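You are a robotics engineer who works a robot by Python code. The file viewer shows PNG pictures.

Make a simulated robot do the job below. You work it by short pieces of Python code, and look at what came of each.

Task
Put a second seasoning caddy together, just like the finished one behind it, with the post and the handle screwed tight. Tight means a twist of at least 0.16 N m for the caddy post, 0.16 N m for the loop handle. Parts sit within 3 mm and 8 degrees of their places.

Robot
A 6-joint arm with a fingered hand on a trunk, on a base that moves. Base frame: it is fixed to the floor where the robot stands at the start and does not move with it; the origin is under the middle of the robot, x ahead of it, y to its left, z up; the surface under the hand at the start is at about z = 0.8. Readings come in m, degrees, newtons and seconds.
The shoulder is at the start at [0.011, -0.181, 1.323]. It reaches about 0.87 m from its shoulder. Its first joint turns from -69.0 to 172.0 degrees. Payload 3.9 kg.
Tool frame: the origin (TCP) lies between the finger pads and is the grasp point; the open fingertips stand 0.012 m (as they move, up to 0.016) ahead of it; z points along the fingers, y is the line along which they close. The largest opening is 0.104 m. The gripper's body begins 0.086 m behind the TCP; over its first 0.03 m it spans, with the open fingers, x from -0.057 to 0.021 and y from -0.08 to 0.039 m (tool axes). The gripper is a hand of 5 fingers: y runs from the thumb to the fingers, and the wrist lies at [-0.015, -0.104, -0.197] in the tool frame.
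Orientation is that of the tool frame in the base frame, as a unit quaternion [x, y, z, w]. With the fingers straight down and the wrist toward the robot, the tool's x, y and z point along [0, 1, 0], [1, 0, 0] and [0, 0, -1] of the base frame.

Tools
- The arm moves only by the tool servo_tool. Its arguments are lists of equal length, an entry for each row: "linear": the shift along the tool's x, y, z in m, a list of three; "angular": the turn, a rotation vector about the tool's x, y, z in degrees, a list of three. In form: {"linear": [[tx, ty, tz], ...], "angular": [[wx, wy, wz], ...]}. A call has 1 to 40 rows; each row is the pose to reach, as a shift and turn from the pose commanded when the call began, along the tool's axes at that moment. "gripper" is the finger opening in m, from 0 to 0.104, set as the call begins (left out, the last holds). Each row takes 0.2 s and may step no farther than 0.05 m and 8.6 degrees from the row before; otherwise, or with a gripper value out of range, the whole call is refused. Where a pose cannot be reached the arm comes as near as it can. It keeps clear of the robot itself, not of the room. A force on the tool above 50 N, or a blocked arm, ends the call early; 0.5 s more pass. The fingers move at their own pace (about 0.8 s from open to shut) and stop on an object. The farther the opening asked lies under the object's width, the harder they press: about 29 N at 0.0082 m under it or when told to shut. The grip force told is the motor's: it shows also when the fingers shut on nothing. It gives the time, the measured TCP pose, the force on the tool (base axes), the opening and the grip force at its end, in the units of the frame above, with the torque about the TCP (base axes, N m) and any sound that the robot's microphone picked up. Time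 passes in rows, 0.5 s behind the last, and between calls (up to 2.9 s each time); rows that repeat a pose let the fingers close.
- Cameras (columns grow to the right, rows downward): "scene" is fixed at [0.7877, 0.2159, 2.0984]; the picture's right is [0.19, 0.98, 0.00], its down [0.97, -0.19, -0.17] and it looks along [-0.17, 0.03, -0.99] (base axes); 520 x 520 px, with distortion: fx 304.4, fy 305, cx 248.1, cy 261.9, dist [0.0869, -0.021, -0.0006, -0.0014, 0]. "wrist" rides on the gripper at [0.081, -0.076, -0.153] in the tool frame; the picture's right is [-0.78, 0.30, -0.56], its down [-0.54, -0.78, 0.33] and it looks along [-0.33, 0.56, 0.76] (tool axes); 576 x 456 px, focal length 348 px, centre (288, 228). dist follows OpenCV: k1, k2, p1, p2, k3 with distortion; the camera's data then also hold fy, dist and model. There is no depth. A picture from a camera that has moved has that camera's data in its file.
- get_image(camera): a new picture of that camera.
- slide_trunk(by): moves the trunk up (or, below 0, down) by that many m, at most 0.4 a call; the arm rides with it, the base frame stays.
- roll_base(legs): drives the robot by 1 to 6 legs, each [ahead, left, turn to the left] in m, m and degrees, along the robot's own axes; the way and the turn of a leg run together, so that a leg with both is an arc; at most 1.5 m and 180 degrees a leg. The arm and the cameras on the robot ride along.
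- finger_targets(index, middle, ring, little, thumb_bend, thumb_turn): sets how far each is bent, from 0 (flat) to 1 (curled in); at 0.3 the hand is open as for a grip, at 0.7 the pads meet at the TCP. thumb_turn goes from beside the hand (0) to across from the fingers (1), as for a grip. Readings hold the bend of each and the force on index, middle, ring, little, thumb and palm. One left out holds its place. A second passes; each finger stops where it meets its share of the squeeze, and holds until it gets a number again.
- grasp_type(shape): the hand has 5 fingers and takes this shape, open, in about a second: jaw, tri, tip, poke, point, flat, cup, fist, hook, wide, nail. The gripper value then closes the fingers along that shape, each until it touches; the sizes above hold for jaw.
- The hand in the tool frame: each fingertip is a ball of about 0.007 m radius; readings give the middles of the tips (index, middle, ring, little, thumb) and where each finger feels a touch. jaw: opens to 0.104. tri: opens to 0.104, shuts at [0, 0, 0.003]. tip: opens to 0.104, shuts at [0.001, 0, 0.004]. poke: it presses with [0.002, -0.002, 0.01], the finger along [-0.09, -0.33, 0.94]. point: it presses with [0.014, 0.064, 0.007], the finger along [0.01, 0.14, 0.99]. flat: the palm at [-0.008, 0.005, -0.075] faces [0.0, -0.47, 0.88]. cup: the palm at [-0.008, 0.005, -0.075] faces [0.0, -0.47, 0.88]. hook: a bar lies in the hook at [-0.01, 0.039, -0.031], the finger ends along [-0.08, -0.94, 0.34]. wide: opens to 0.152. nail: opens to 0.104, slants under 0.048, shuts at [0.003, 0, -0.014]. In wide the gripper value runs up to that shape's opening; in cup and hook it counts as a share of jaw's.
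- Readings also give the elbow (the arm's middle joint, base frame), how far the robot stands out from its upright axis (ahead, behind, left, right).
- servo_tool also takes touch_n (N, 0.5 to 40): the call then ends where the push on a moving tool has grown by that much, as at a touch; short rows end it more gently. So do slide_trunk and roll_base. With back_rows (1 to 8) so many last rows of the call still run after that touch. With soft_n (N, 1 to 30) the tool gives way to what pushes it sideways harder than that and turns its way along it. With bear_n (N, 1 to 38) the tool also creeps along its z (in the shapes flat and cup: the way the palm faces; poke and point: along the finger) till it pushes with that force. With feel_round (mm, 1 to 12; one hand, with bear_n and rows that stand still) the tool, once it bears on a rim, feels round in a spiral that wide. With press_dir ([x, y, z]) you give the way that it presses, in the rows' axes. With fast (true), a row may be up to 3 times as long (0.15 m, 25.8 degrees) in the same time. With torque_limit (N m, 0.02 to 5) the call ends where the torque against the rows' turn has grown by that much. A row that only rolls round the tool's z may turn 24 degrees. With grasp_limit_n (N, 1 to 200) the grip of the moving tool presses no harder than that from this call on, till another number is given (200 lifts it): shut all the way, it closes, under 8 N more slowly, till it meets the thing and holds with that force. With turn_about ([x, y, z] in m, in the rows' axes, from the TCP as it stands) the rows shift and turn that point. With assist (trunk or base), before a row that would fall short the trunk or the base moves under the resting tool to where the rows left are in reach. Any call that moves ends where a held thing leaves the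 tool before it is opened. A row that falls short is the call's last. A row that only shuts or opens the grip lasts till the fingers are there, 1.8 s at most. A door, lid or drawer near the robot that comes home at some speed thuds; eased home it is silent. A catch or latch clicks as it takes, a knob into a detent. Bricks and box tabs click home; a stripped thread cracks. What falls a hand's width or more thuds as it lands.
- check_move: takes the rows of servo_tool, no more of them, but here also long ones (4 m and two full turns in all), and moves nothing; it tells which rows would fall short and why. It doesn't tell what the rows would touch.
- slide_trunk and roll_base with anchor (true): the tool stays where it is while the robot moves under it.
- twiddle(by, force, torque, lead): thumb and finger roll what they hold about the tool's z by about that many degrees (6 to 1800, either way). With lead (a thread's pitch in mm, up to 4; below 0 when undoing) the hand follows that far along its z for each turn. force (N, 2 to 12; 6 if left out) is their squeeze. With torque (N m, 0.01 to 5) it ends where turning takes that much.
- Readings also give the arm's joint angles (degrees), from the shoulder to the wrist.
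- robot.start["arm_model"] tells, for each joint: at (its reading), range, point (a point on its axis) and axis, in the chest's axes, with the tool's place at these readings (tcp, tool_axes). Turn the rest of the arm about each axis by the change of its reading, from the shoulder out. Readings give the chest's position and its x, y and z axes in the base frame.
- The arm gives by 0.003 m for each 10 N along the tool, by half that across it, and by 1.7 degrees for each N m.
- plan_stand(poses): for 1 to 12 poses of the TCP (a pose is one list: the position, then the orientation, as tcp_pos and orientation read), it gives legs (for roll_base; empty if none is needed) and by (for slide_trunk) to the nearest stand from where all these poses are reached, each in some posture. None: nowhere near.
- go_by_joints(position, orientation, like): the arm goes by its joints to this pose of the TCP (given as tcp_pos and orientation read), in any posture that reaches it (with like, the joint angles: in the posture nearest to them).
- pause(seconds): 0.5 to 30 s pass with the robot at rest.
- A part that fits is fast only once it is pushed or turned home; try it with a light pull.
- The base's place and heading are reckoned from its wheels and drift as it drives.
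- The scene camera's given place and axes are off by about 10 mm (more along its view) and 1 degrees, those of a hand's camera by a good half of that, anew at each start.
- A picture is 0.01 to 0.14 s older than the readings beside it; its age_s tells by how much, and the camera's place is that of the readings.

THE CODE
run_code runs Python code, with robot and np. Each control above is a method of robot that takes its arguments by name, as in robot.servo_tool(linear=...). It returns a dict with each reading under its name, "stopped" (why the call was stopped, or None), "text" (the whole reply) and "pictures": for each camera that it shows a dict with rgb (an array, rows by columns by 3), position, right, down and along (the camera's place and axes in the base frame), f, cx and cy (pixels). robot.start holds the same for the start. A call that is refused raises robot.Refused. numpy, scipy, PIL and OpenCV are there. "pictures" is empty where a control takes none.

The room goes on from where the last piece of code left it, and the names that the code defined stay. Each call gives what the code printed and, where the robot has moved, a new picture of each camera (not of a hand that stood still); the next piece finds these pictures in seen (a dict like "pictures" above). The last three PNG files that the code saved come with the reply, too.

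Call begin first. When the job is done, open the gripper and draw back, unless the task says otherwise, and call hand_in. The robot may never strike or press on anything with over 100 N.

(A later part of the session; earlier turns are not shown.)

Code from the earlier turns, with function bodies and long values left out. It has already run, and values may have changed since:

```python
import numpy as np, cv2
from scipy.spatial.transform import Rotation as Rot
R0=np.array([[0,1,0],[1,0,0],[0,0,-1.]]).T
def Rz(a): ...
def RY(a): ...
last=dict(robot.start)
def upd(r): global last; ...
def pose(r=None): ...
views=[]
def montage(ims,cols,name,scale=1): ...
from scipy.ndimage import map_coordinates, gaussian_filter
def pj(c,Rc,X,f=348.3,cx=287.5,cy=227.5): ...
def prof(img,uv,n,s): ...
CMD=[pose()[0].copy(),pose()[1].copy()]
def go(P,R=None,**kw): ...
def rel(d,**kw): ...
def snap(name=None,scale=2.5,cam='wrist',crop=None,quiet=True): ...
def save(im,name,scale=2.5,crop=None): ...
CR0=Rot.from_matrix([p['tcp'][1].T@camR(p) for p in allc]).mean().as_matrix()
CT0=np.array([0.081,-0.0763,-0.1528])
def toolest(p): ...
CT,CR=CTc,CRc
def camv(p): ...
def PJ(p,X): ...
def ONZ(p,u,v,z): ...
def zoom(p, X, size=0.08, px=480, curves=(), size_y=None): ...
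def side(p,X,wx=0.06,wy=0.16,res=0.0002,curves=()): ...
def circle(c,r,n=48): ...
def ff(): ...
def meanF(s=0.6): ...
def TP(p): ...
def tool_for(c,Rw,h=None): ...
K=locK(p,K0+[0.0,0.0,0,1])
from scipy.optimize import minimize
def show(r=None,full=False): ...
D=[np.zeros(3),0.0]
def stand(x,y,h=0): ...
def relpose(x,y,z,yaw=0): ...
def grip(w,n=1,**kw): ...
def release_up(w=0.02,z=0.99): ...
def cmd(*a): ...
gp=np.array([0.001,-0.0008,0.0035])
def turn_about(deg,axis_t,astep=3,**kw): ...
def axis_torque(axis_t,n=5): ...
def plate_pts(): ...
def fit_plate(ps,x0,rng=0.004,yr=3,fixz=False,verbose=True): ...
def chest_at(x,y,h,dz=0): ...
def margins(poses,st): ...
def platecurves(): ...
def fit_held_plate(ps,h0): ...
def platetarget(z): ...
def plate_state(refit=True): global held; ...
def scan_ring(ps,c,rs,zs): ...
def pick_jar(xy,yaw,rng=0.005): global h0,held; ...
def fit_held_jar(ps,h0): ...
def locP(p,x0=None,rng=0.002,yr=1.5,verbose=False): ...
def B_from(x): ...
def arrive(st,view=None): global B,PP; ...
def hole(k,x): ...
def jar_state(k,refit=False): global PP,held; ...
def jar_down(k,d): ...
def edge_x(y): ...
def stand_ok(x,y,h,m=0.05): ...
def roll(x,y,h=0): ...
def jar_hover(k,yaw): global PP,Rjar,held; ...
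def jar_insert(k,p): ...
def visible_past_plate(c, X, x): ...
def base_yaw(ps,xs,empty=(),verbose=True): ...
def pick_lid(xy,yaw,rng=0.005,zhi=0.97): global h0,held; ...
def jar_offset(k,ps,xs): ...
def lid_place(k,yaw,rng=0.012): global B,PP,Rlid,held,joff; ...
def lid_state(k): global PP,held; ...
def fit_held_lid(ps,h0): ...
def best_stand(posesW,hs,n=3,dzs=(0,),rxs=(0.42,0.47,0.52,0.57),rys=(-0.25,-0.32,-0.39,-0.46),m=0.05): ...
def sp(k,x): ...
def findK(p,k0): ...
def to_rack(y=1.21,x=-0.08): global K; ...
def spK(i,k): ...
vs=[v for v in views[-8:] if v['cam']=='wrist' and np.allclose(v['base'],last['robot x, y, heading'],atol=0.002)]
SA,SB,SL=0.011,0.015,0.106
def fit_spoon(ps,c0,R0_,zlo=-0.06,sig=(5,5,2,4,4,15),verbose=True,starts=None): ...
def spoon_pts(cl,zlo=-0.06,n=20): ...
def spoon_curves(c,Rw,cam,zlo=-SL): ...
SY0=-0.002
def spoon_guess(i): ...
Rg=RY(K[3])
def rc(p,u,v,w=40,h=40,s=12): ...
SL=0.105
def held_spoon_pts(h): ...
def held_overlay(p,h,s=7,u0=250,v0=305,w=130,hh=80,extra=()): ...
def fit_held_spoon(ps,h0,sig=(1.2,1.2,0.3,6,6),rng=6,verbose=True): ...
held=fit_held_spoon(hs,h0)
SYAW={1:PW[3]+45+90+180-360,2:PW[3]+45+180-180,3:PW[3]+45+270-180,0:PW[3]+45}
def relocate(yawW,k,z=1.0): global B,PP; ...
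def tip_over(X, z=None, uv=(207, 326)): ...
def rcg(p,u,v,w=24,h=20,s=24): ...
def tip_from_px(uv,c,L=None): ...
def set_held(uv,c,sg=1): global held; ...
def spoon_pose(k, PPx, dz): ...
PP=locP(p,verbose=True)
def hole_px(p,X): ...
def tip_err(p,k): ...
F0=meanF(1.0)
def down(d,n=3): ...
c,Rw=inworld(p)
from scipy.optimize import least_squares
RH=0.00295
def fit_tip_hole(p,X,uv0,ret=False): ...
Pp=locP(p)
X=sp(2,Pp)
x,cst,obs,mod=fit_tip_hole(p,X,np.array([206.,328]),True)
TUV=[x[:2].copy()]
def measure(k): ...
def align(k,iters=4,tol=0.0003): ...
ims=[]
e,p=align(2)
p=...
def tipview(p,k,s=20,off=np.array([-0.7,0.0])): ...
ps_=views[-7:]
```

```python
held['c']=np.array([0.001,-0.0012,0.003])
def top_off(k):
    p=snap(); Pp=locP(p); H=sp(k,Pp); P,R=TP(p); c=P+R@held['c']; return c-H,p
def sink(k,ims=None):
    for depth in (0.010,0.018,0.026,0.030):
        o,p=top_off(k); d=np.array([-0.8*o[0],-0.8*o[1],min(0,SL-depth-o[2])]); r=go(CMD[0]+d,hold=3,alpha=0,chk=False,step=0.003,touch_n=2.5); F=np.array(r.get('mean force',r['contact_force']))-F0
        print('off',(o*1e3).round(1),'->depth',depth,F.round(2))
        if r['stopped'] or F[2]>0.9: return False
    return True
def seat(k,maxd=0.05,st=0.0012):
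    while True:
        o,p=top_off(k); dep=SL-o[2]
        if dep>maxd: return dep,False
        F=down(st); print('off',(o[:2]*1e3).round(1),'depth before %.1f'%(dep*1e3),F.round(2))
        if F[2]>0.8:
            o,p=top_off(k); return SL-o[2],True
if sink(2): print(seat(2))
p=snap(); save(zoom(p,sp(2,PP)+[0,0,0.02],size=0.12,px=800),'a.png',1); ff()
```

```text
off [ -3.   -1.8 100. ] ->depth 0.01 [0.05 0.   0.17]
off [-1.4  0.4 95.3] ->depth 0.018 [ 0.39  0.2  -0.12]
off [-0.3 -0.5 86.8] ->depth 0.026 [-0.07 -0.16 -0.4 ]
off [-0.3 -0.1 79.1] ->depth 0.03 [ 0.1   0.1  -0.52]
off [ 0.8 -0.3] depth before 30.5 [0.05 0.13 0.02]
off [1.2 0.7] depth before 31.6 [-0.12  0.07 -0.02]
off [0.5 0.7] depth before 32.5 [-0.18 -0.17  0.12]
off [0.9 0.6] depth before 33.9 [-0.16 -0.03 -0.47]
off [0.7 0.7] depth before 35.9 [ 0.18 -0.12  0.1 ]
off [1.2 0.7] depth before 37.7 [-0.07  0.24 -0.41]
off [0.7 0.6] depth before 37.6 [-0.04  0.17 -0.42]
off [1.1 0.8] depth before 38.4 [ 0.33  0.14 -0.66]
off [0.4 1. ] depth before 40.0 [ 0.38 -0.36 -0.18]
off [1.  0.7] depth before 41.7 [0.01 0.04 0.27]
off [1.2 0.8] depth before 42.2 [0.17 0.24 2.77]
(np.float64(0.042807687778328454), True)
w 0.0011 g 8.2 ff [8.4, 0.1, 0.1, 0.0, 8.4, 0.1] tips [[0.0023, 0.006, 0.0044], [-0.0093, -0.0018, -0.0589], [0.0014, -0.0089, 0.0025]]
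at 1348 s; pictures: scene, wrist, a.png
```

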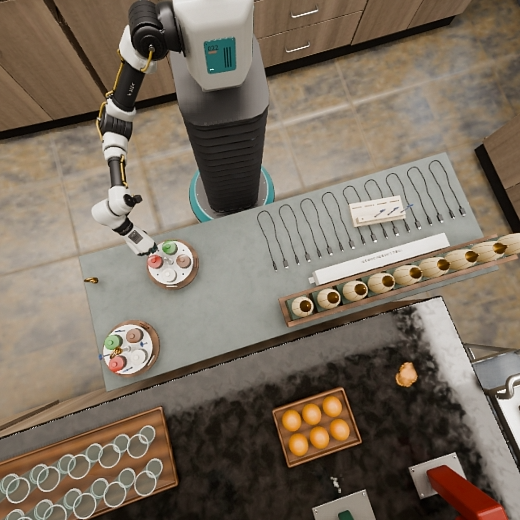

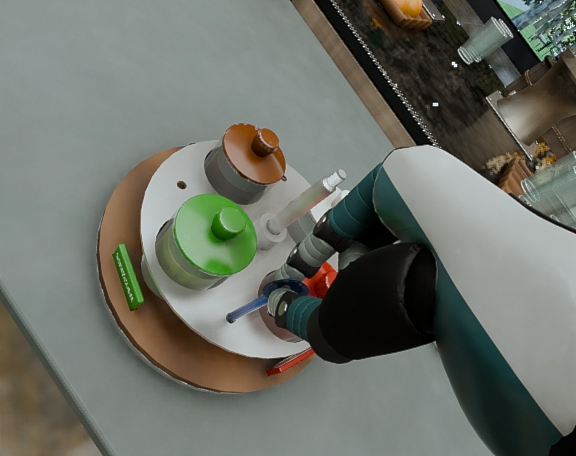

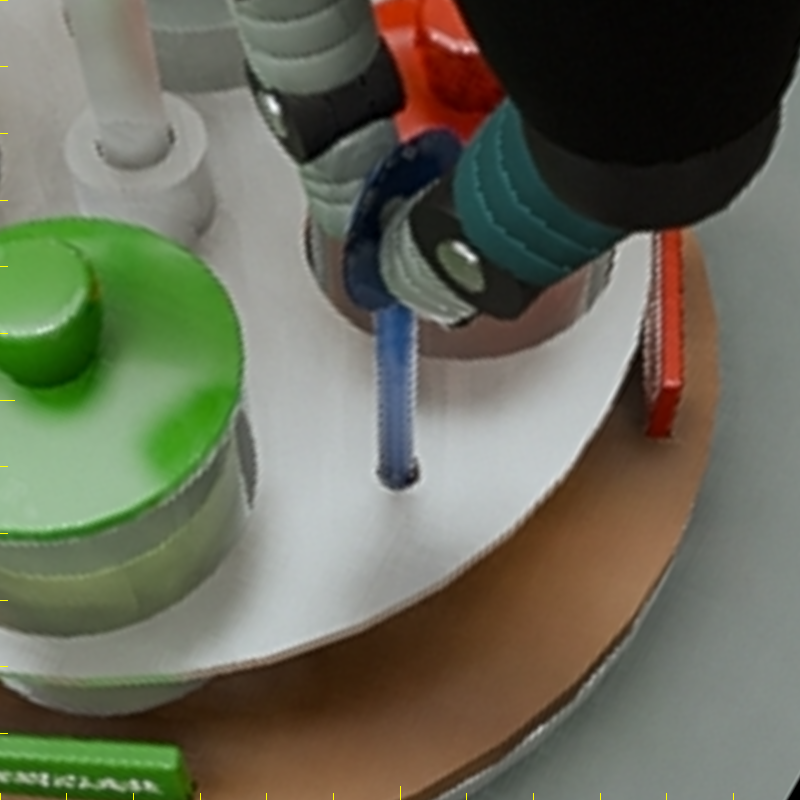

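```python
rel([0,0,0.0006],hold=1,alpha=0); release_up(0.024,0.975)
def check_spoon(k,ps):
    Pp=locP(ps[-1],rng=0.004); c0=sp(k,Pp)+[0,0,0.062]; R0_=Rz(Pp[3]+45+90*k+90)
    c,Rw=fit_spoon(ps,c0,R0_,zlo=-0.055); print('bowl centre off',((c-c0)*1e3).round(1),'axis',Rw[:,2],'yaw off',np.degrees(np.arctan2(*(R0_.T@Rw)[1::-1,0])).round(1))
    return [side(v,c-[0,0,0.025],wx=0.06,wy=0.1,res=0.0002,curves=spoon_curves(c0,R0_,camv(v)[0],-0.062)) for v in ps]
upd(robot.pause(seconds=1)); p1=snap()
go(CMD[0]+[0,0,0.02],RY(D[1]+0),hold=3); p2=snap()
go(CMD[0]+[0.0,-0.08,0.0],RY(D[1]+20),hold=3); p3=snap()
montage(check_spoon(2,[p1,p2,p3]),3,'a.png')
```

```text
after opening [0.13 0.52 0.08] [0.0, 0.0, 0.0, 0.0, 0.0, 0.0]
spoon fit [-0.49 -1.62  1.72  1.32 -0.1   3.5 ] -7.76
bowl centre off [-1.5 -0.8  1.7] axis [-0.0174 -0.0152  0.9997] yaw off 3.5
at 1358 s; pictures: scene, wrist, a.png
```

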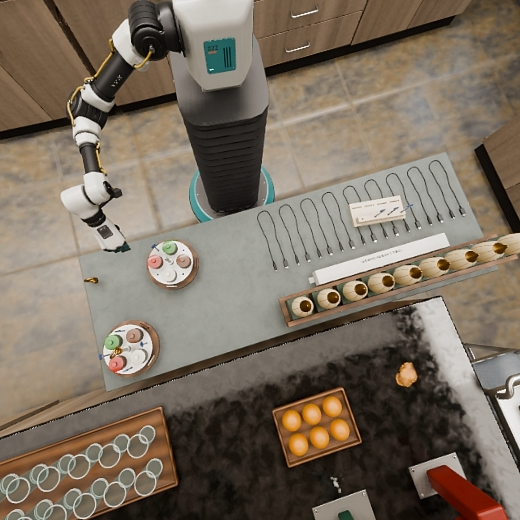

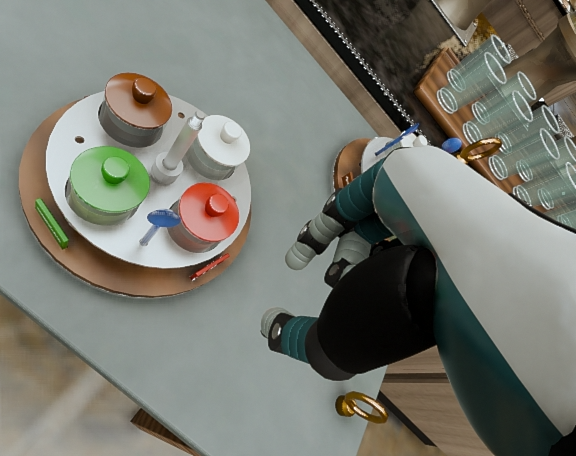

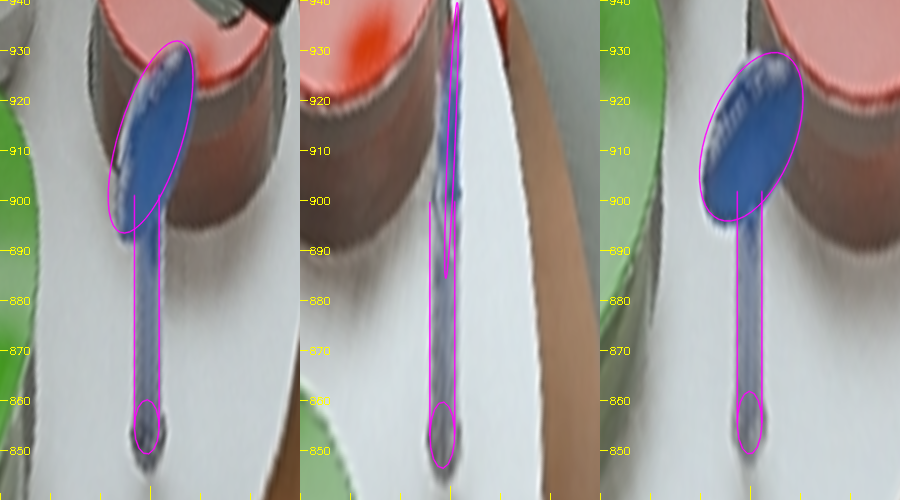

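```python
def fetch_view(i,y=1.25):
    global c,Rg,vs
    go([CMD[0][0],CMD[0][1],1.04]); go(*relpose(0.50,-0.33,1.04,0)); grip(0.032,n=2)
    p0=to_rack(y,-0.09); print(K)
    c0,Rs=spoon_guess(i); Rg=RY(K[3]); Pg=c0-Rg@gp
    go([Pg[0]-0.03,Pg[1]-0.06,0.975],Rg,hold=3); p1=snap()
    go([Pg[0],Pg[1],0.985],Rg,hold=3); p2=snap()
    go([Pg[0],Pg[1],0.945],hold=3,touch_n=3); p3=snap()
    vs=[p0,p1,p2,p3]; c,Rw=fit_spoon(vs,c0,Rs); print(c,c-c0)
    montage([side(v,c-[0,0,0.03],wx=0.06,wy=0.12,res=0.0002,curves=spoon_curves(c,Rw,camv(v)[0],-0.068)) for v in vs],4,'b.png')
fetch_view(1)
```

```text
base [-0.2064, 1.2316, 8.4] asked [-0.214  1.211  8.647] None []
rack (np.int64(119), array([0.3458, 0.9301, 0.8144, 8.2364]))
[0.3458 0.9301 0.8144 8.2364]
  [sync] dev 0.0053 0.3
spoon fit [ 0.1  -0.03  0.81  0.73  0.62 -0.9 ] -5.56
[0.4091 0.9114 0.9102] [-0.     -0.0001  0.0008]
at 1373 s; pictures: scene, wrist, b.png
```

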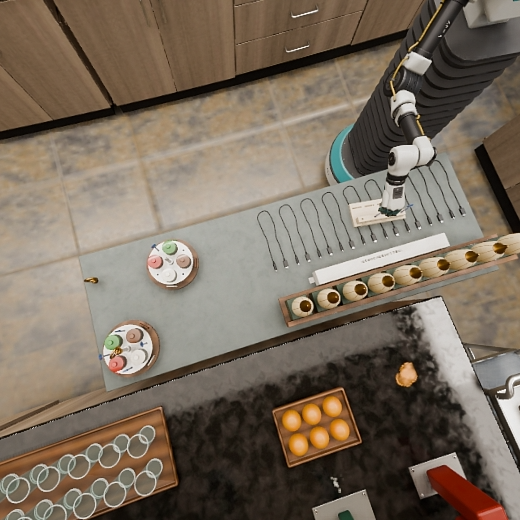

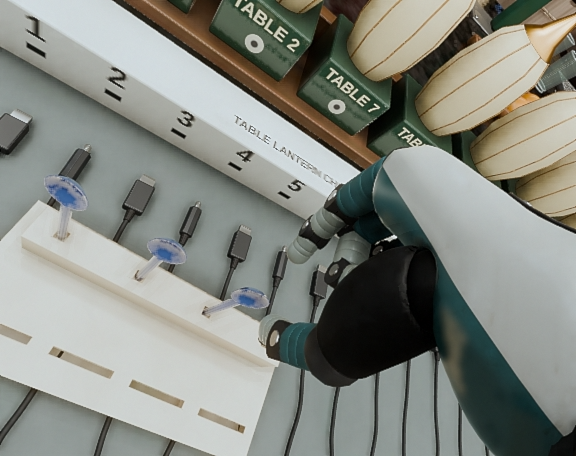

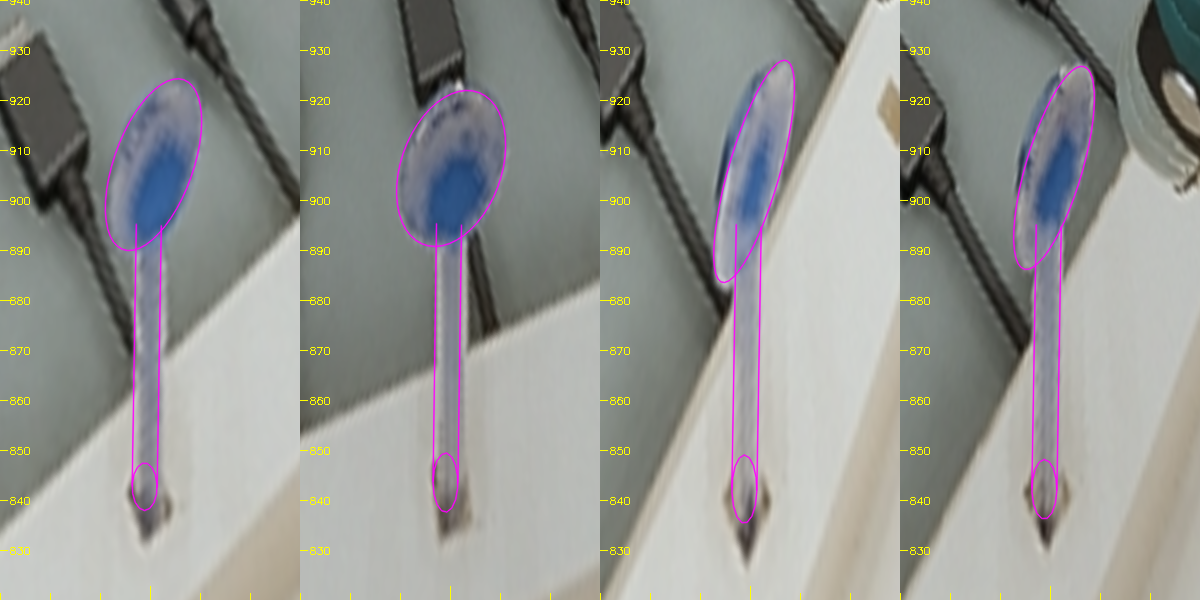

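```python
def pinch_lift(c,Rg,lift=True):
    Pg=c-Rg@gp-Rg[:,1]*0.0003; Pg[2]=0.912
    go(Pg,Rg,hold=2,touch_n=3); show()
    if last['stopped']: raise Exception('touch')
    grip(0.012,n=3); grip(0.0,n=7,grasp_limit_n=8); ff(); print(meanF()); qs=[snap()]
    if last['grip_force']<5: raise Exception('no grip')
    if lift:
        rel([0,0,0.02],step=0.005,touch_n=3); rel([0,0,0.025],step=0.006,touch_n=3); print(meanF()); qs.append(snap())
        rel([0,0,0.04],step=0.015); rel([-0.04,-0.05,0.02],hold=2); ff(); qs.append(snap())
    return qs
qs=pinch_lift(c,Rg)
montage([rc(q,250,305,110,70,7) for q in qs],2,'a.png')
```

```text
t 1375.3 P [0.4105 0.9069 0.9112] rpy [-0.2 -0.1  8.1] F [-0.3, 0.2, -1.1] M [0.02, 0.03, 0.01] w 0.0329 g 0.1 q [25, 24, 0, 74, 26, -63, -7]
w 0.0019 g 8.4 ff [7.2, 0.1, 0.0, 0.0, 7.1, 0.1] tips [[0.0029, 0.0058, 0.0039], [-0.0091, -0.0028, -0.0577], [0.0001, -0.0082, 0.0033]]
[ 0.08 -0.27 -0.04]
[ 0.22 -0.02  0.14]
w 0.0023 g 8.3 ff [7.5, 0.0, 0.1, 0.1, 7.5, 0.0] tips [[0.0029, 0.0058, 0.0039], [-0.0087, -0.0012, -0.0589], [0.0016, -0.0075, 0.0027]]
at 1386 s; pictures: scene, wrist, a.png
```

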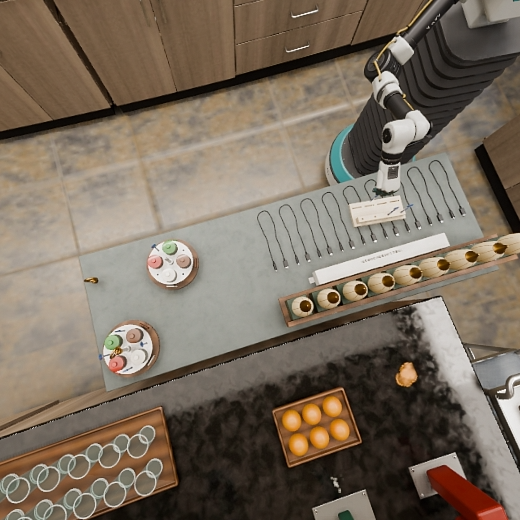

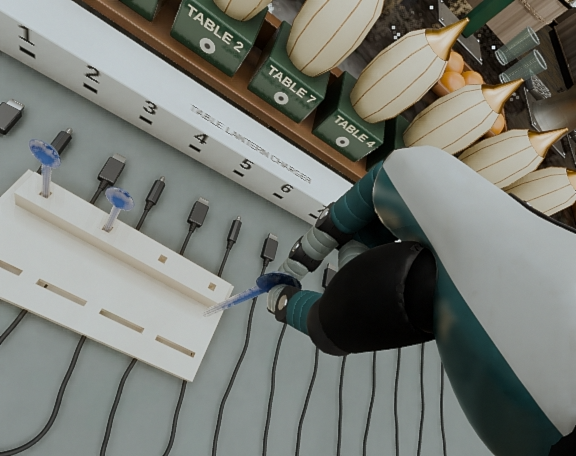

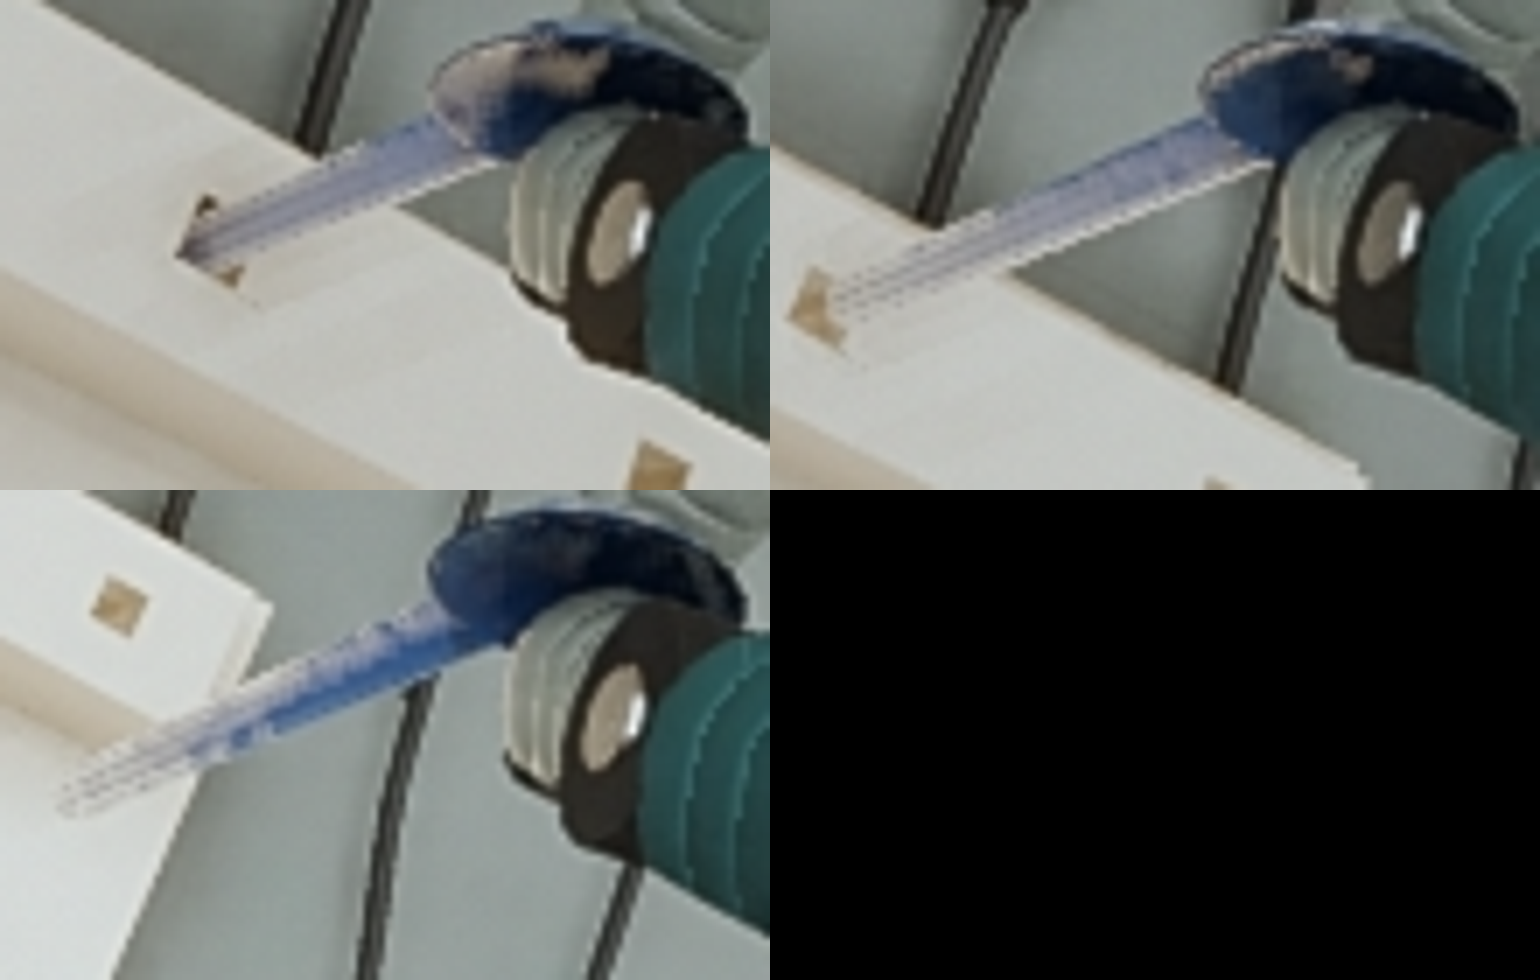

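```python
go(*relpose(0.50,-0.36,1.04,0),hold=2)
stand(-0.043,0.48,0); ff()
p=relocate(SYAW[1],1)
montage([rc(p,250,305,130,80,8),rcg(p,208,316,26,16,40)],1,'a.png')
```

```text
base [-0.0347, 0.4407, 10.5] asked [-0.043  0.448  9.586] None []
w 0.0036 g 8.2 ff [7.0, 0.0, 0.0, 0.1, 6.9, 0.0] tips [[0.0029, 0.0058, 0.0039], [-0.0087, -0.0012, -0.0589], [0.0015, -0.0086, 0.0015]]
plate [ 0.5863  0.0463  0.8523 -0.043 ] score 7.6
at 1395 s; pictures: scene, wrist, a.png
```

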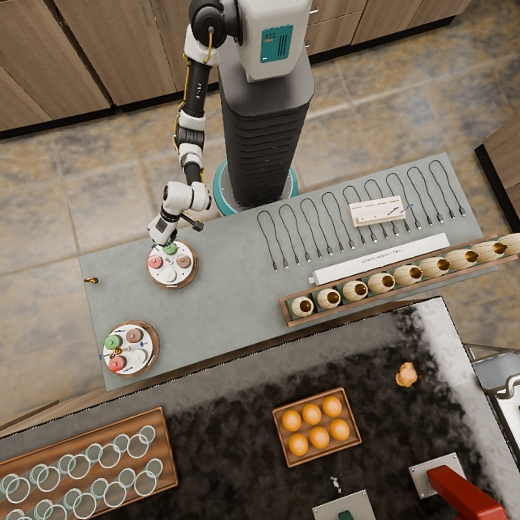

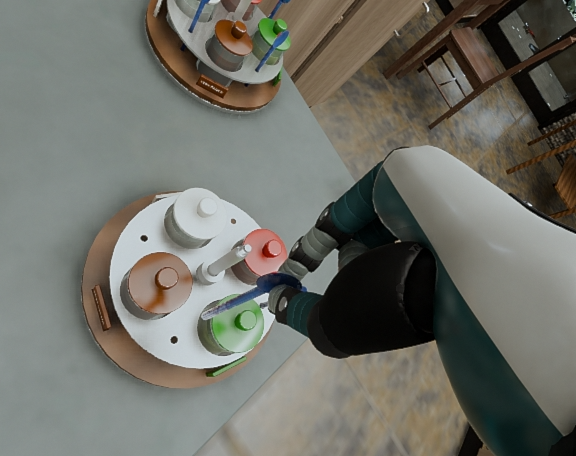

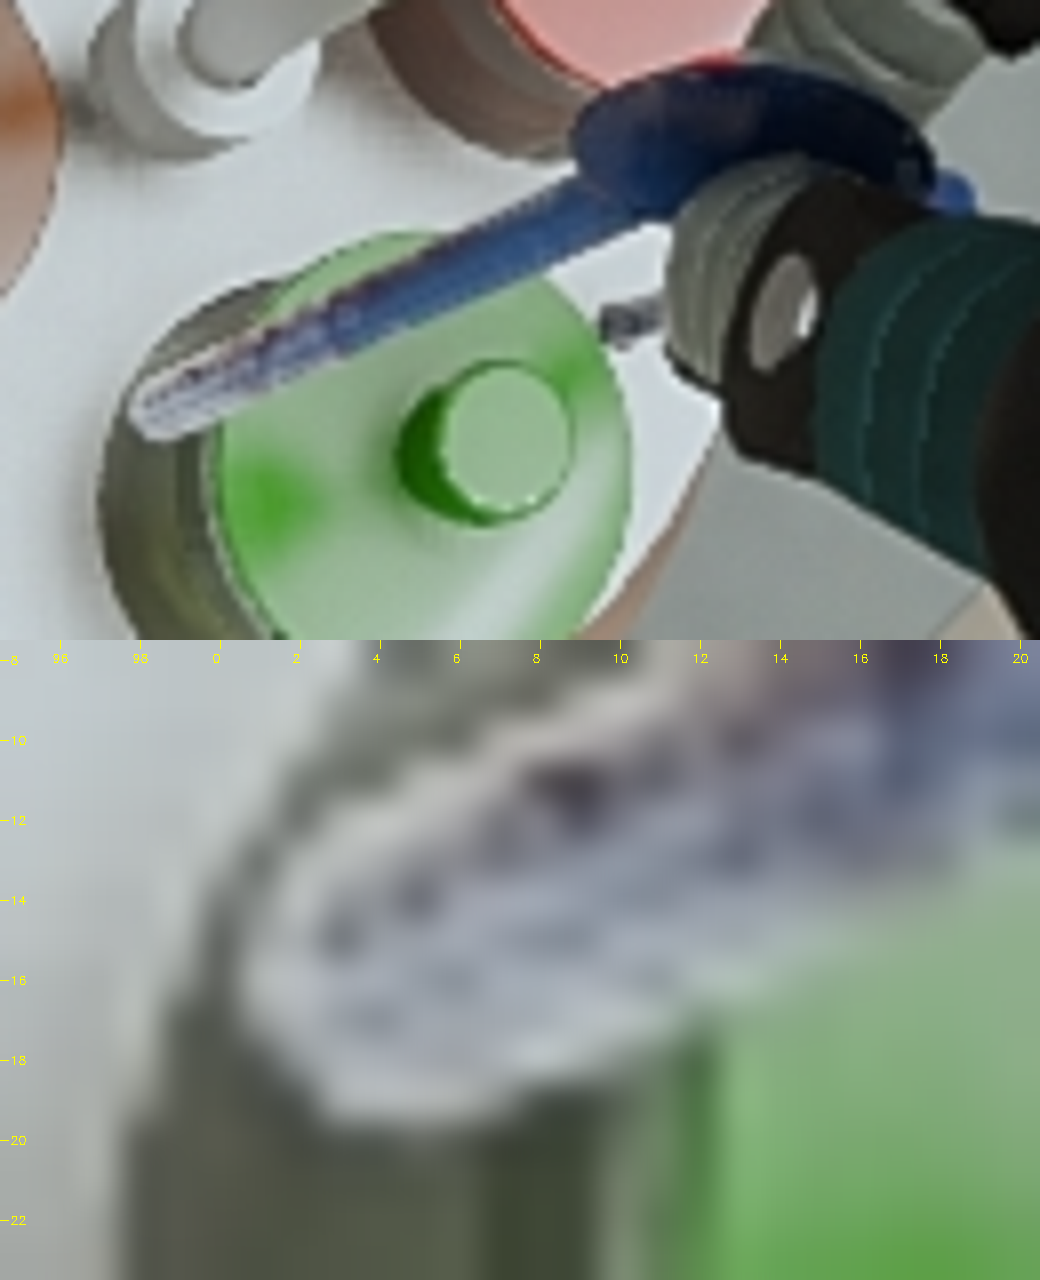

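```python
set_held((204.7,315.4),[0.006,0.0002,0.003]); TUV[0]=np.array([204.7,315.4]); ov=held_overlay(p,held)
def approach(k):
    global PP,F0
    c_,Rw=spoon_pose(k,PP,0.07); Pt,Rt=tool_for(c_,Rw); print(Pt,Rot.from_matrix(Rt@R0.T).as_euler('xyz',degrees=True))
    go([Pt[0],Pt[1],1.04],Rt,hold=2)
    c_,Rw=spoon_pose(k,PP,0.012); Pt,Rt=tool_for(c_,Rw); go(Pt,Rt,hold=3,touch_n=2)
    if last['stopped']: raise Exception('touch')
    for it in range(3):
        p=snap(); e,H,Pp,a,ax=tip_err(p,k); print((e*1e3).round(2),round(a,1),ax); PP=Pp
        if np.linalg.norm(e[:2])<0.0005: break
        go(CMD[0]+0.8*e*[1,1,0],hold=3,alpha=0,chk=False)
    F0=meanF(1.0); down(-e[2]-0.0055); return snap()
q=approach(1)
montage([ov,held_overlay(q,held,extra=[circle(sp(1,PP),0.003)])],1,'a.png')
e,p=measure(1)
```

```text
tip in tool [ 0.0053 -0.0033  0.1079]
[0.5316 0.0925 1.0303] [  0.3896  -1.8972 -45.043 ]
[  1.2    3.82 -12.21] 57.0 [0.0036 0.0009 1.    ]
[ -0.57  -0.07 -11.51] 50.3 [0.0046 0.0009 1.    ]
[ -0.58   0.05 -11.55] 51.7 [0.0045 0.001  1.    ]
  uv [205.16 315.9 ] hole [204.04 314.81] cost 1.1 err [ 1.21 -1.66 -5.26] top off [-0.3  2.1] z 0.9651
at 1405 s; pictures: scene, wrist, a.png
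```

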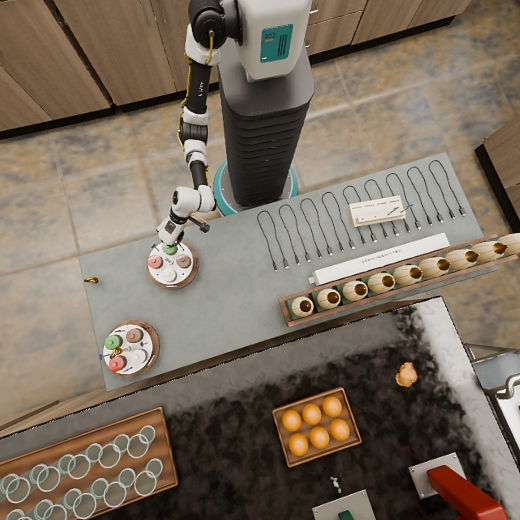

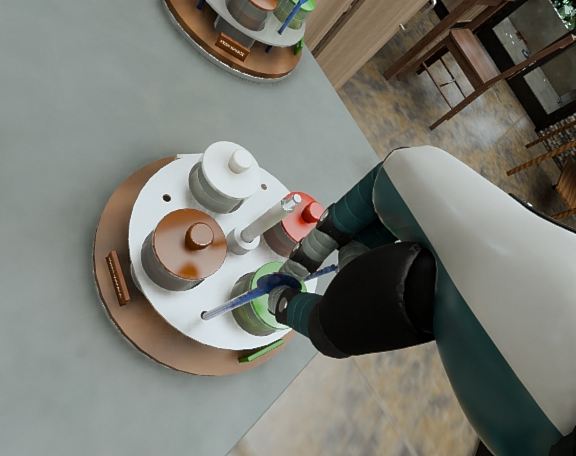

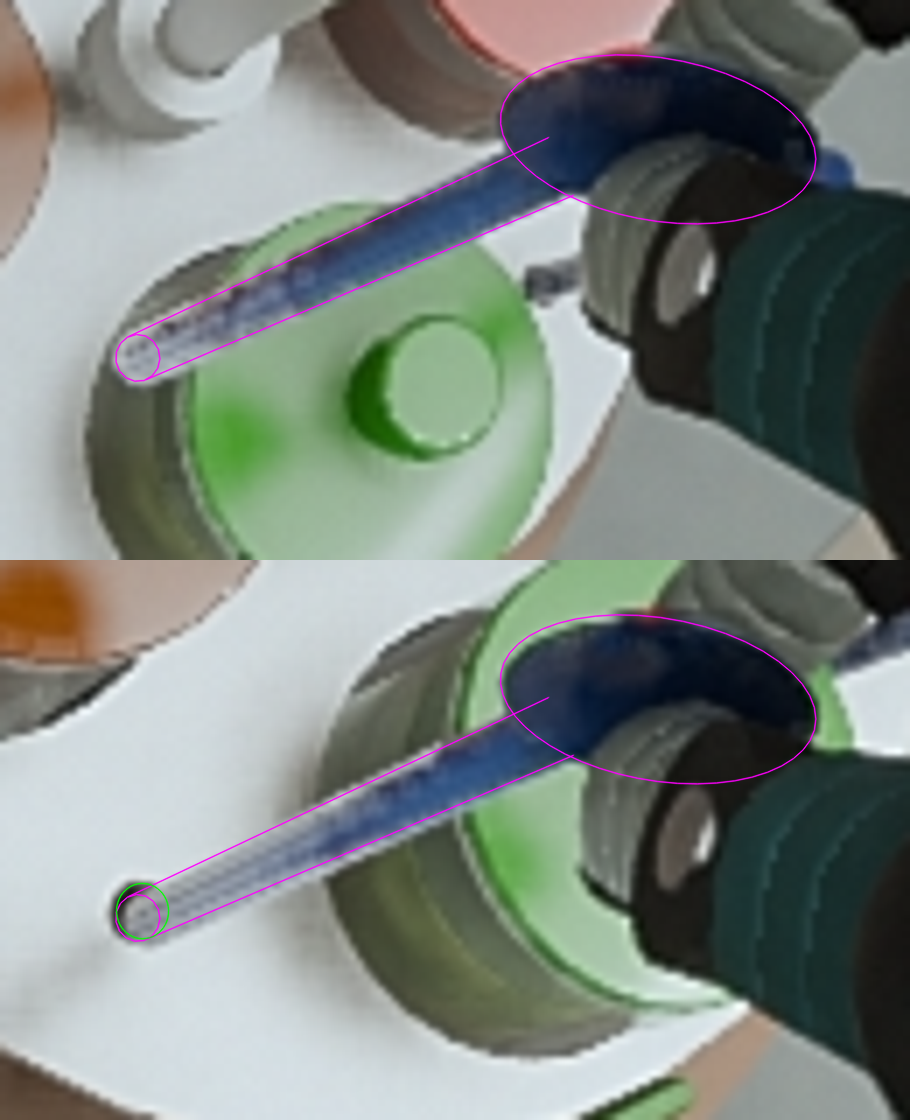

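```python
def enter(k):
    ims=[]; u0,v0=[int(round(a)) for a in TUV[0]]
    e,p=align(k); ims.append(rc(p,u0+2,v0,36,30,10))
    print(down(max(0,-e[2]-0.0025))); e,p=align(k,iters=5); ims.append(rc(p,u0+2,v0,36,30,10)); ok=True
    for j in range(6):
        F=down(0.0012); p=snap(); ims.append(rc(p,u0+2,v0,36,30,10)); print(j,F.round(2),TP(p)[0])
        if F[2]>0.75: ok=False; break
    montage(ims,4,'a.png'); return ok
ok=enter(1); print(ok)
```

```text
uv [205.17 315.91] hole [204.02 314.8 ] cost 1.1 err [ 1.23 -1.65 -5.28] top off [-0.4  2.1] z 0.9651
  uv [204.96 316.85] hole [203.24 316.33] cost 1.1 err [ 0.97 -1.56 -6.46] top off [0.5 1.6] z 0.9669
  uv [204.9  317.19] hole [202.07 318.25] cost 1.1 err [ 0.12 -0.17 -6.07] top off [1.6 0. ] z 0.9661
[ 0.33  0.11 -0.42]
  uv [205.07 317.21] hole [202.98 317.74] cost 1.2 err [ 0.21  0.89 -1.88] top off [ 1.6 -0.9] z 0.9621
  uv [204.86 316.35] hole [204.15 317.29] cost 1.1 err [-0.43 -0.16 -2.16] top off [1.5 0.2] z 0.9622
  uv [204.9  316.23] hole [204.27 317.26] cost 1.2 err [-0.51 -0.19 -2.13] top off [1.5 0.3] z 0.9622
  uv [204.89 316.15] hole [203.17 317.45] cost 1.2 err [-0.42  0.63 -2.28] top off [ 1.4 -0.5] z 0.9624
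  uv [204.71 315.87] hole [203.73 315.64] cost 1.3 err [ 0.47 -0.37 -2.48] top off [0.3 0.4] z 0.9624
0 [-0.22 -0.16  0.02] [0.5313 0.0947 0.9614]
1 [ 0.02 -0.21 -0.15] [0.5314 0.0941 0.9602]
2 [ 0.27 -0.29  0.  ] [0.5321 0.0947 0.9586]
3 [-0.19  0.21  0.27] [0.5326 0.0939 0.9573]
4 [ 0.05 -0.18 -0.07] [0.5328 0.0935 0.9563]
5 [-0.18 -0.23  0.3 ] [0.5325 0.0939 0.9551]
True
at 1417 s; pictures: scene, wrist, a.png
```

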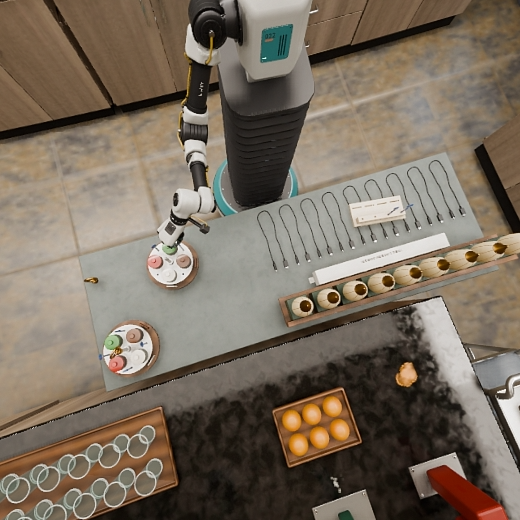

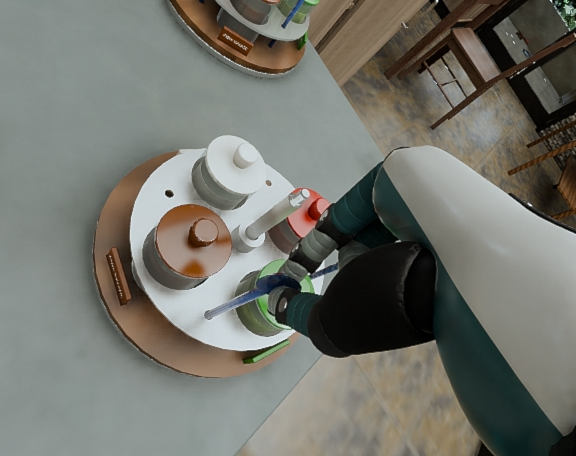

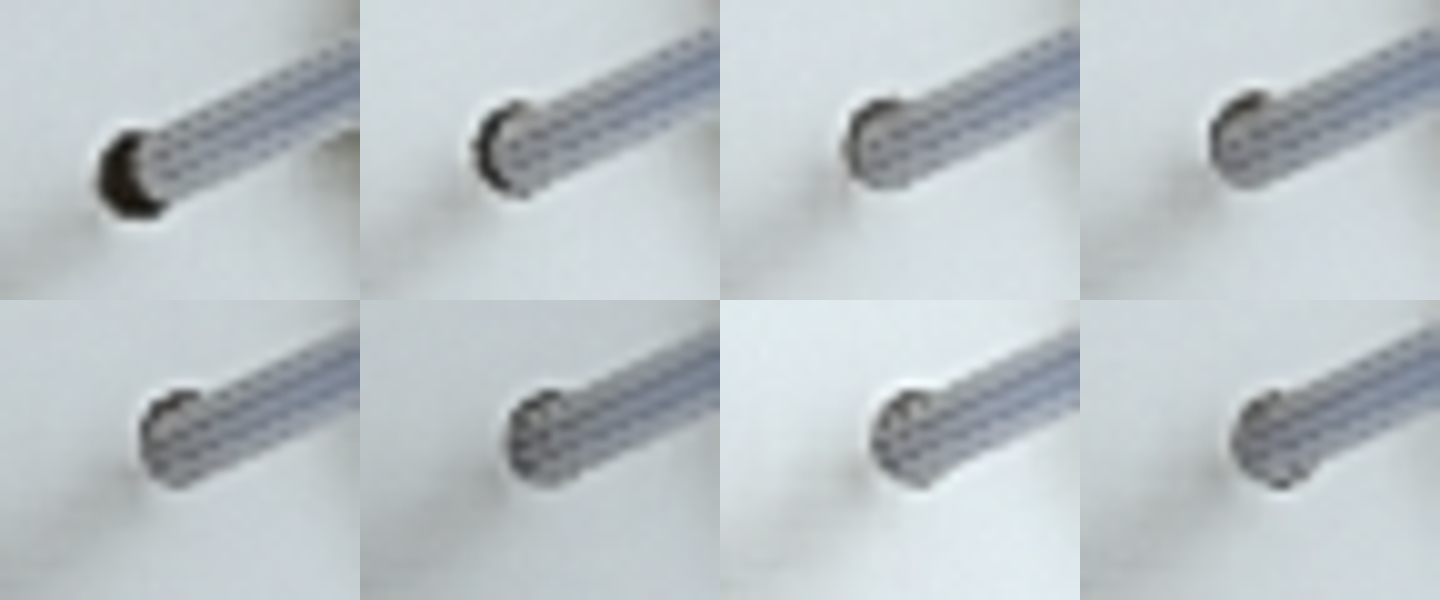

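```python
def finish(k):
    if not sink(k): return False
    dep,t=seat(k); print(dep,t); ff()
    if t and 0.040<dep<0.046:
        rel([0,0,0.0006],hold=1,alpha=0); release_up(0.024,0.975); return True
    return False
if finish(1):
    upd(robot.pause(seconds=1)); p1=snap()
    go(CMD[0]+[0,0,0.02],RY(D[1]-25),hold=3); p2=snap()
    go(CMD[0]+[-0.02,-0.06,0.0],RY(D[1]+10),hold=3); p3=snap()
    montage(check_spoon(1,[p1,p2,p3]),3,'a.png')
```

```text
off [ 0.8  1.  99.6] ->depth 0.01 [ 0.1   0.14 -0.11]
off [-0.3 -0.  94.3] ->depth 0.018 [ 0.06 -0.26  0.36]
off [ 0.1  0.1 87.8] ->depth 0.026 [ 0.17 -0.1   0.45]
off [-0.2  0.  79.9] ->depth 0.03 [ 0.19  0.03 -0.31]
off [-0.7  0.3] depth before 30.2 [-0.05 -0.02  0.29]
off [0.3 0.6] depth before 32.0 [ 0.13 -0.15  0.23]
off [0.  0.7] depth before 33.0 [-0.07  0.15  0.24]
off [-0.  -0.3] depth before 34.2 [-0.03 -0.34  0.24]
off [-0.2 -0. ] depth before 35.6 [-0.01  0.1  -0.25]
off [0.7 0. ] depth before 36.6 [-0.26 -0.15  0.43]
off [0.6 0.2] depth before 37.6 [ 0.14  0.41 -0.18]
off [ 0.1 -0.4] depth before 39.3 [-0.07 -0.35  0.1 ]
off [-0.  -0.2] depth before 40.2 [-0.04 -0.08  0.18]
off [ 0.2 -0.1] depth before 41.4 [-0.29  0.2   0.32]
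off [ 0.2 -0. ] depth before 42.6 [-0.09 -0.62  2.81]
0.04301927468945811 True
w 0.0031 g 7.7 ff [7.8, 0.0, 0.0, 0.0, 7.7, 0.0] tips [[0.001, 0.0072, 0.0041], [-0.009, -0.0026, -0.0594], [-0.0003, -0.0078, 0.0029]]
after opening [0.1  0.06 0.27] [0.0, 0.1, 0.2, 0.1, 0.1, 0.0]
spoon fit [-1.77  2.45  0.82 -2.58 -1.27  5.66] -6.7
bowl centre off [ 3.  -0.5  0.8] axis [ 0.0483 -0.0139  0.9987] yaw off 5.7
at 1443 s; pictures: scene, wrist, a.png
```

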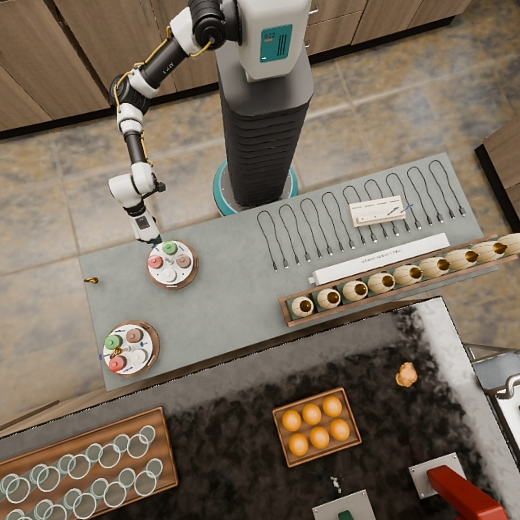

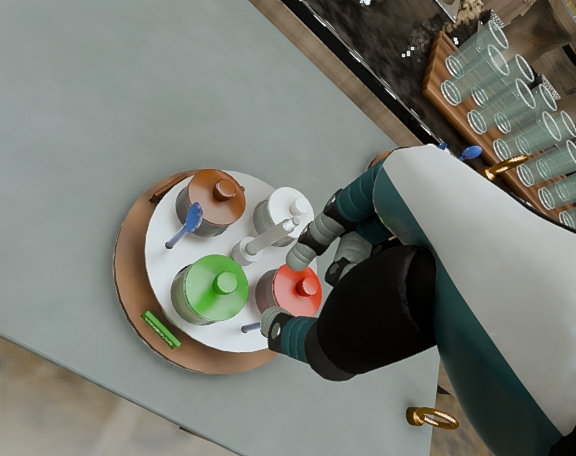

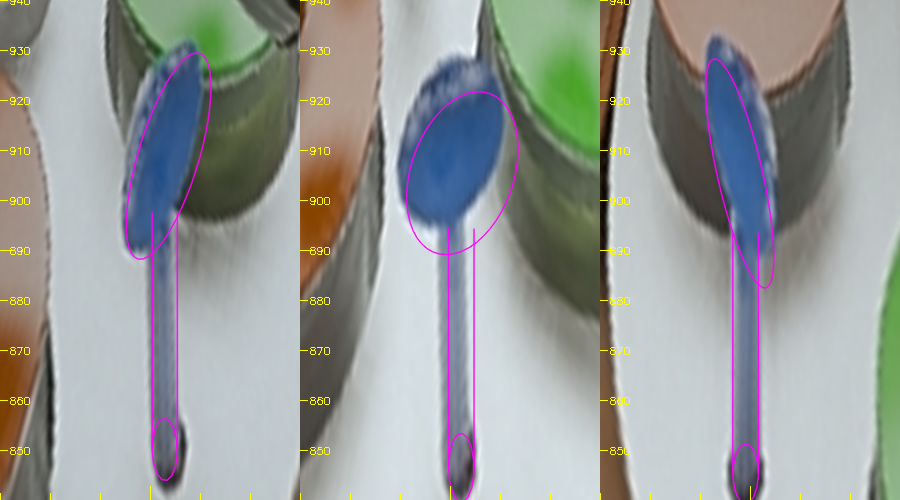

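```python
from scipy.spatial import ConvexHull
def shell(d,pw=0.5):
    out=[]
    for r in (1,0.95,0.85,0.7,0.5,0.25):
        t=np.linspace(0,2*np.pi,40,endpoint=False); out.append(np.stack([SA*r*np.cos(t),np.full(40,SY0+d*(1-r*r)**pw),SB*r*np.sin(t)],1))
    return np.vstack(out)
def hull_score(img,cam,c,Rw,S,off):
    uv=pj(*cam,c+S@Rw.T)+off; hv=uv[ConvexHull(uv).vertices]; hv=np.vstack([hv,hv[:1]]); L=np.r_[0,np.cumsum(np.linalg.norm(np.diff(hv,axis=0),axis=1))]
    s=np.linspace(0,L[-1],64,endpoint=False); q=np.stack([np.interp(s,L,hv[:,0]),np.interp(s,L,hv[:,1])],1); t=np.roll(q,-1,0)-np.roll(q,1,0); n=np.stack([t[:,1],-t[:,0]],1); n/=np.linalg.norm(n,axis=1)[:,None]
    pr=prof(img,q,n,np.array([-0.7,0.7])); return np.sqrt(np.linalg.norm(pr[:,1]-pr[:,0],axis=1)).mean(),q
def spoon_yaw(ps,c,Rw,d=0.003,pw=0.8,yaws=np.arange(-16,16.1,2),ims=None):
    S=shell(d,pw); tab=[]; best=[]
    for p in ps:
        img=gaussian_filter(p['rgb'].astype(float),(0.6,0.6,0)); cam=camv(p); row=[]; offs=[]
        for y in yaws:
            R=Rw@Rz(y); f=lambda o:-hull_score(img,cam,c,R,S,o)[0]
            o0=min([(f(np.array([a,b])),a,b) for a in (-2,-1,0,1,2) for b in (-2,-1,0,1,2)])[1:]
            r=minimize(f,o0,method='Nelder-Mead',options=dict(xatol=0.05,fatol=1e-2,initial_simplex=np.array(o0)+np.array([[0,0],[0.5,0],[0,0.5]]))); row.append(-r.fun); offs.append(r.x)
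        tab.append(row); j=int(np.argmax(row)); best.append(yaws[j])
        if ims is not None:
            u,v=PJ(p,c)[0].round().astype(int); im=rc(p,u,v,50,50,6); q=hull_score(img,cam,c,Rw@Rz(yaws[j]),S,offs[j])[1]
            cv2.polylines(im,[(((q-[u-25,v-25]+0.5)*6-0.5)*16).round().astype(np.int32)],True,(255,0,255),1,cv2.LINE_AA,4); ims.append(im)
    tot=np.mean(tab,0); w=np.exp((tot-tot.max())*12); return float((w*yaws).sum()/w.sum()),best,tot.max()
def nominal(k,Pp,c,Rw):
    R0_=Rz(Pp[3]+45+90*k+90); z=Rw[:,2]; ax=np.cross([0,0,1.],z); return Rot.from_rotvec(ax).as_matrix()@R0_
ps=[p1,p2,p3]
h1=sp(1,PP)
for yaw,dx,dy in ((-50,-0.03,-0.05),(-20,-0.01,-0.06),(-5,-0.03,-0.07)):
    go([h1[0]+dx,h1[1]+dy,0.975],RY(D[1]+yaw),hold=3); ps.append(snap())
Pp=locP(ps[0]); c,Rw=fit_spoon(ps,sp(1,Pp)+[0,0,0.062],Rz(Pp[3]+225)); Rn=nominal(1,Pp,c,Rw)
for d in (0.002,0.003,0.004):
    ims=[]; print(d,spoon_yaw(ps,c,Rn,d,ims=ims))
    if d==0.003: montage(ims,3,'a.png')
```

```text
Traceback (most recent call last):
  File "code106", line 4, in locP
    return fit_plate([p],PP if x0 is None else x0,rng=rng,yr=yr,verbose=verbose)
  File "code90", line 11, in fit_plate
    imgs=[gaussian_filter(p['rgb'].astype(float),(0.6,0.6,0)) for p in ps]; cams=[camv(p) for p in ps]; x0=np.array(x0,float); sc=np.array([1e-3,1e-3,0 if fixz else 1e-3,1])
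                                                                                  ~~~~^^^
  File "code16", line 7, in camv
    def camv(p): return p['camfit'] if 'camfit' in p else cam(p)
                                                          ~~~^^^
  File "code15", line 14, in cam
    c,Rc=nominal(p); return c+Rc@he[:3], Rc@Rot.from_rotvec(he[3:]).as_matrix()
         ~~~~~~~^^^
TypeError: nominal() missing 3 required positional arguments: 'Pp', 'c', and 'Rw'
at 1449 s; pictures: scene, wrist
```

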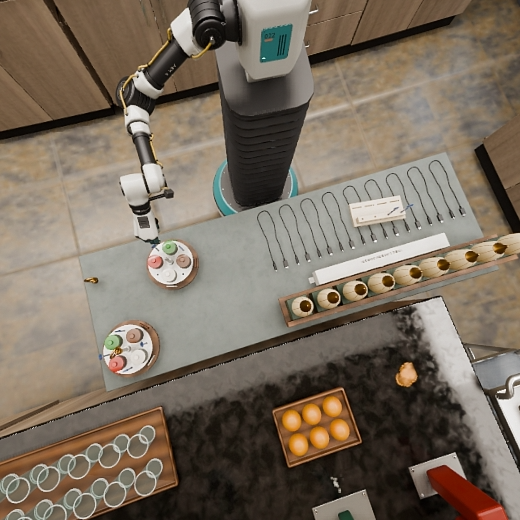

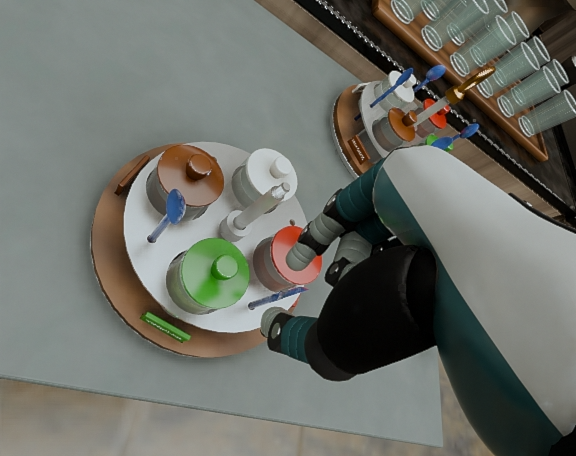

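```python
import linecache,re
spoon_nominal=nominal
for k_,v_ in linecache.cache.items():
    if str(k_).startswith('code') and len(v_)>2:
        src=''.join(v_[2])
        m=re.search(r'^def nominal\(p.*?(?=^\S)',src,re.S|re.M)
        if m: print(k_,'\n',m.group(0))
# list all names defined twice
defs={}
for k_,v_ in linecache.cache.items():
    if str(k_).startswith('code') and len(v_)>2:
        for n in re.findall(r'^def (\w+)\(',''.join(v_[2]),re.M): defs.setdefault(n,[]).append(k_)
print({n:v for n,v in defs.items() if len(v)>1})
```

```text
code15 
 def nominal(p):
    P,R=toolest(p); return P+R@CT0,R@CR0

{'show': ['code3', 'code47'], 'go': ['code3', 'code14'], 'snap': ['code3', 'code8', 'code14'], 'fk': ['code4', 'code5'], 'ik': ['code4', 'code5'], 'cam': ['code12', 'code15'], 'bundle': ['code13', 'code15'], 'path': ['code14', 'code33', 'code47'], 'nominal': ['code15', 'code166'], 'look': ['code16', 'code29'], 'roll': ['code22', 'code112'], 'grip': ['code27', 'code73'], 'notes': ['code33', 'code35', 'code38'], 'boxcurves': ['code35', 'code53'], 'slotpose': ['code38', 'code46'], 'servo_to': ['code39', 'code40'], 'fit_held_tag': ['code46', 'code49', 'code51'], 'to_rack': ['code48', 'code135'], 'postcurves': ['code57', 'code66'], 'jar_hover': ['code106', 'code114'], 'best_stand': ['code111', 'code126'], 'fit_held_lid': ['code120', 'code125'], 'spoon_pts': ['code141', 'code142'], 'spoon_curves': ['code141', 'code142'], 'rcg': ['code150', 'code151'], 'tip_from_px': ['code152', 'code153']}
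at 1449 s; pictures: none, as the robot has not moved
```

```python
def nominal(p):
    P,R=toolest(p); return P+R@CT0,R@CR0
Pp=locP(ps[0],verbose=True); c,Rw=fit_spoon(ps,sp(1,Pp)+[0,0,0.062],Rz(Pp[3]+225)); Rn=spoon_nominal(1,Pp,c,Rw)
for d in (0.002,0.003,0.004):
    ims=[]; print(d,spoon_yaw(ps,c,Rn,d,ims=ims))
    if d==0.003: montage(ims,3,'a.png')
```

```text
plate [0.5861 0.0468 0.8522 0.1829] score 7.1
spoon fit [-2.95  2.35  0.55 -2.02 -1.68  1.79] -6.36
0.002 (2.7519673420240878, [np.float64(2.0), np.float64(4.0), np.float64(2.0), np.float64(4.0), np.float64(2.0), np.float64(2.0)], np.float64(7.480463273662966))
0.003 (2.6977536309349026, [np.float64(2.0), np.float64(4.0), np.float64(2.0), np.float64(4.0), np.float64(2.0), np.float64(2.0)], np.float64(7.514091525140851))
0.004 (2.9427311091922785, [np.float64(2.0), np.float64(4.0), np.float64(2.0), np.float64(4.0), np.float64(2.0), np.float64(6.0)], np.float64(7.5022505148413465))
at 1449 s; pictures: a.png
```

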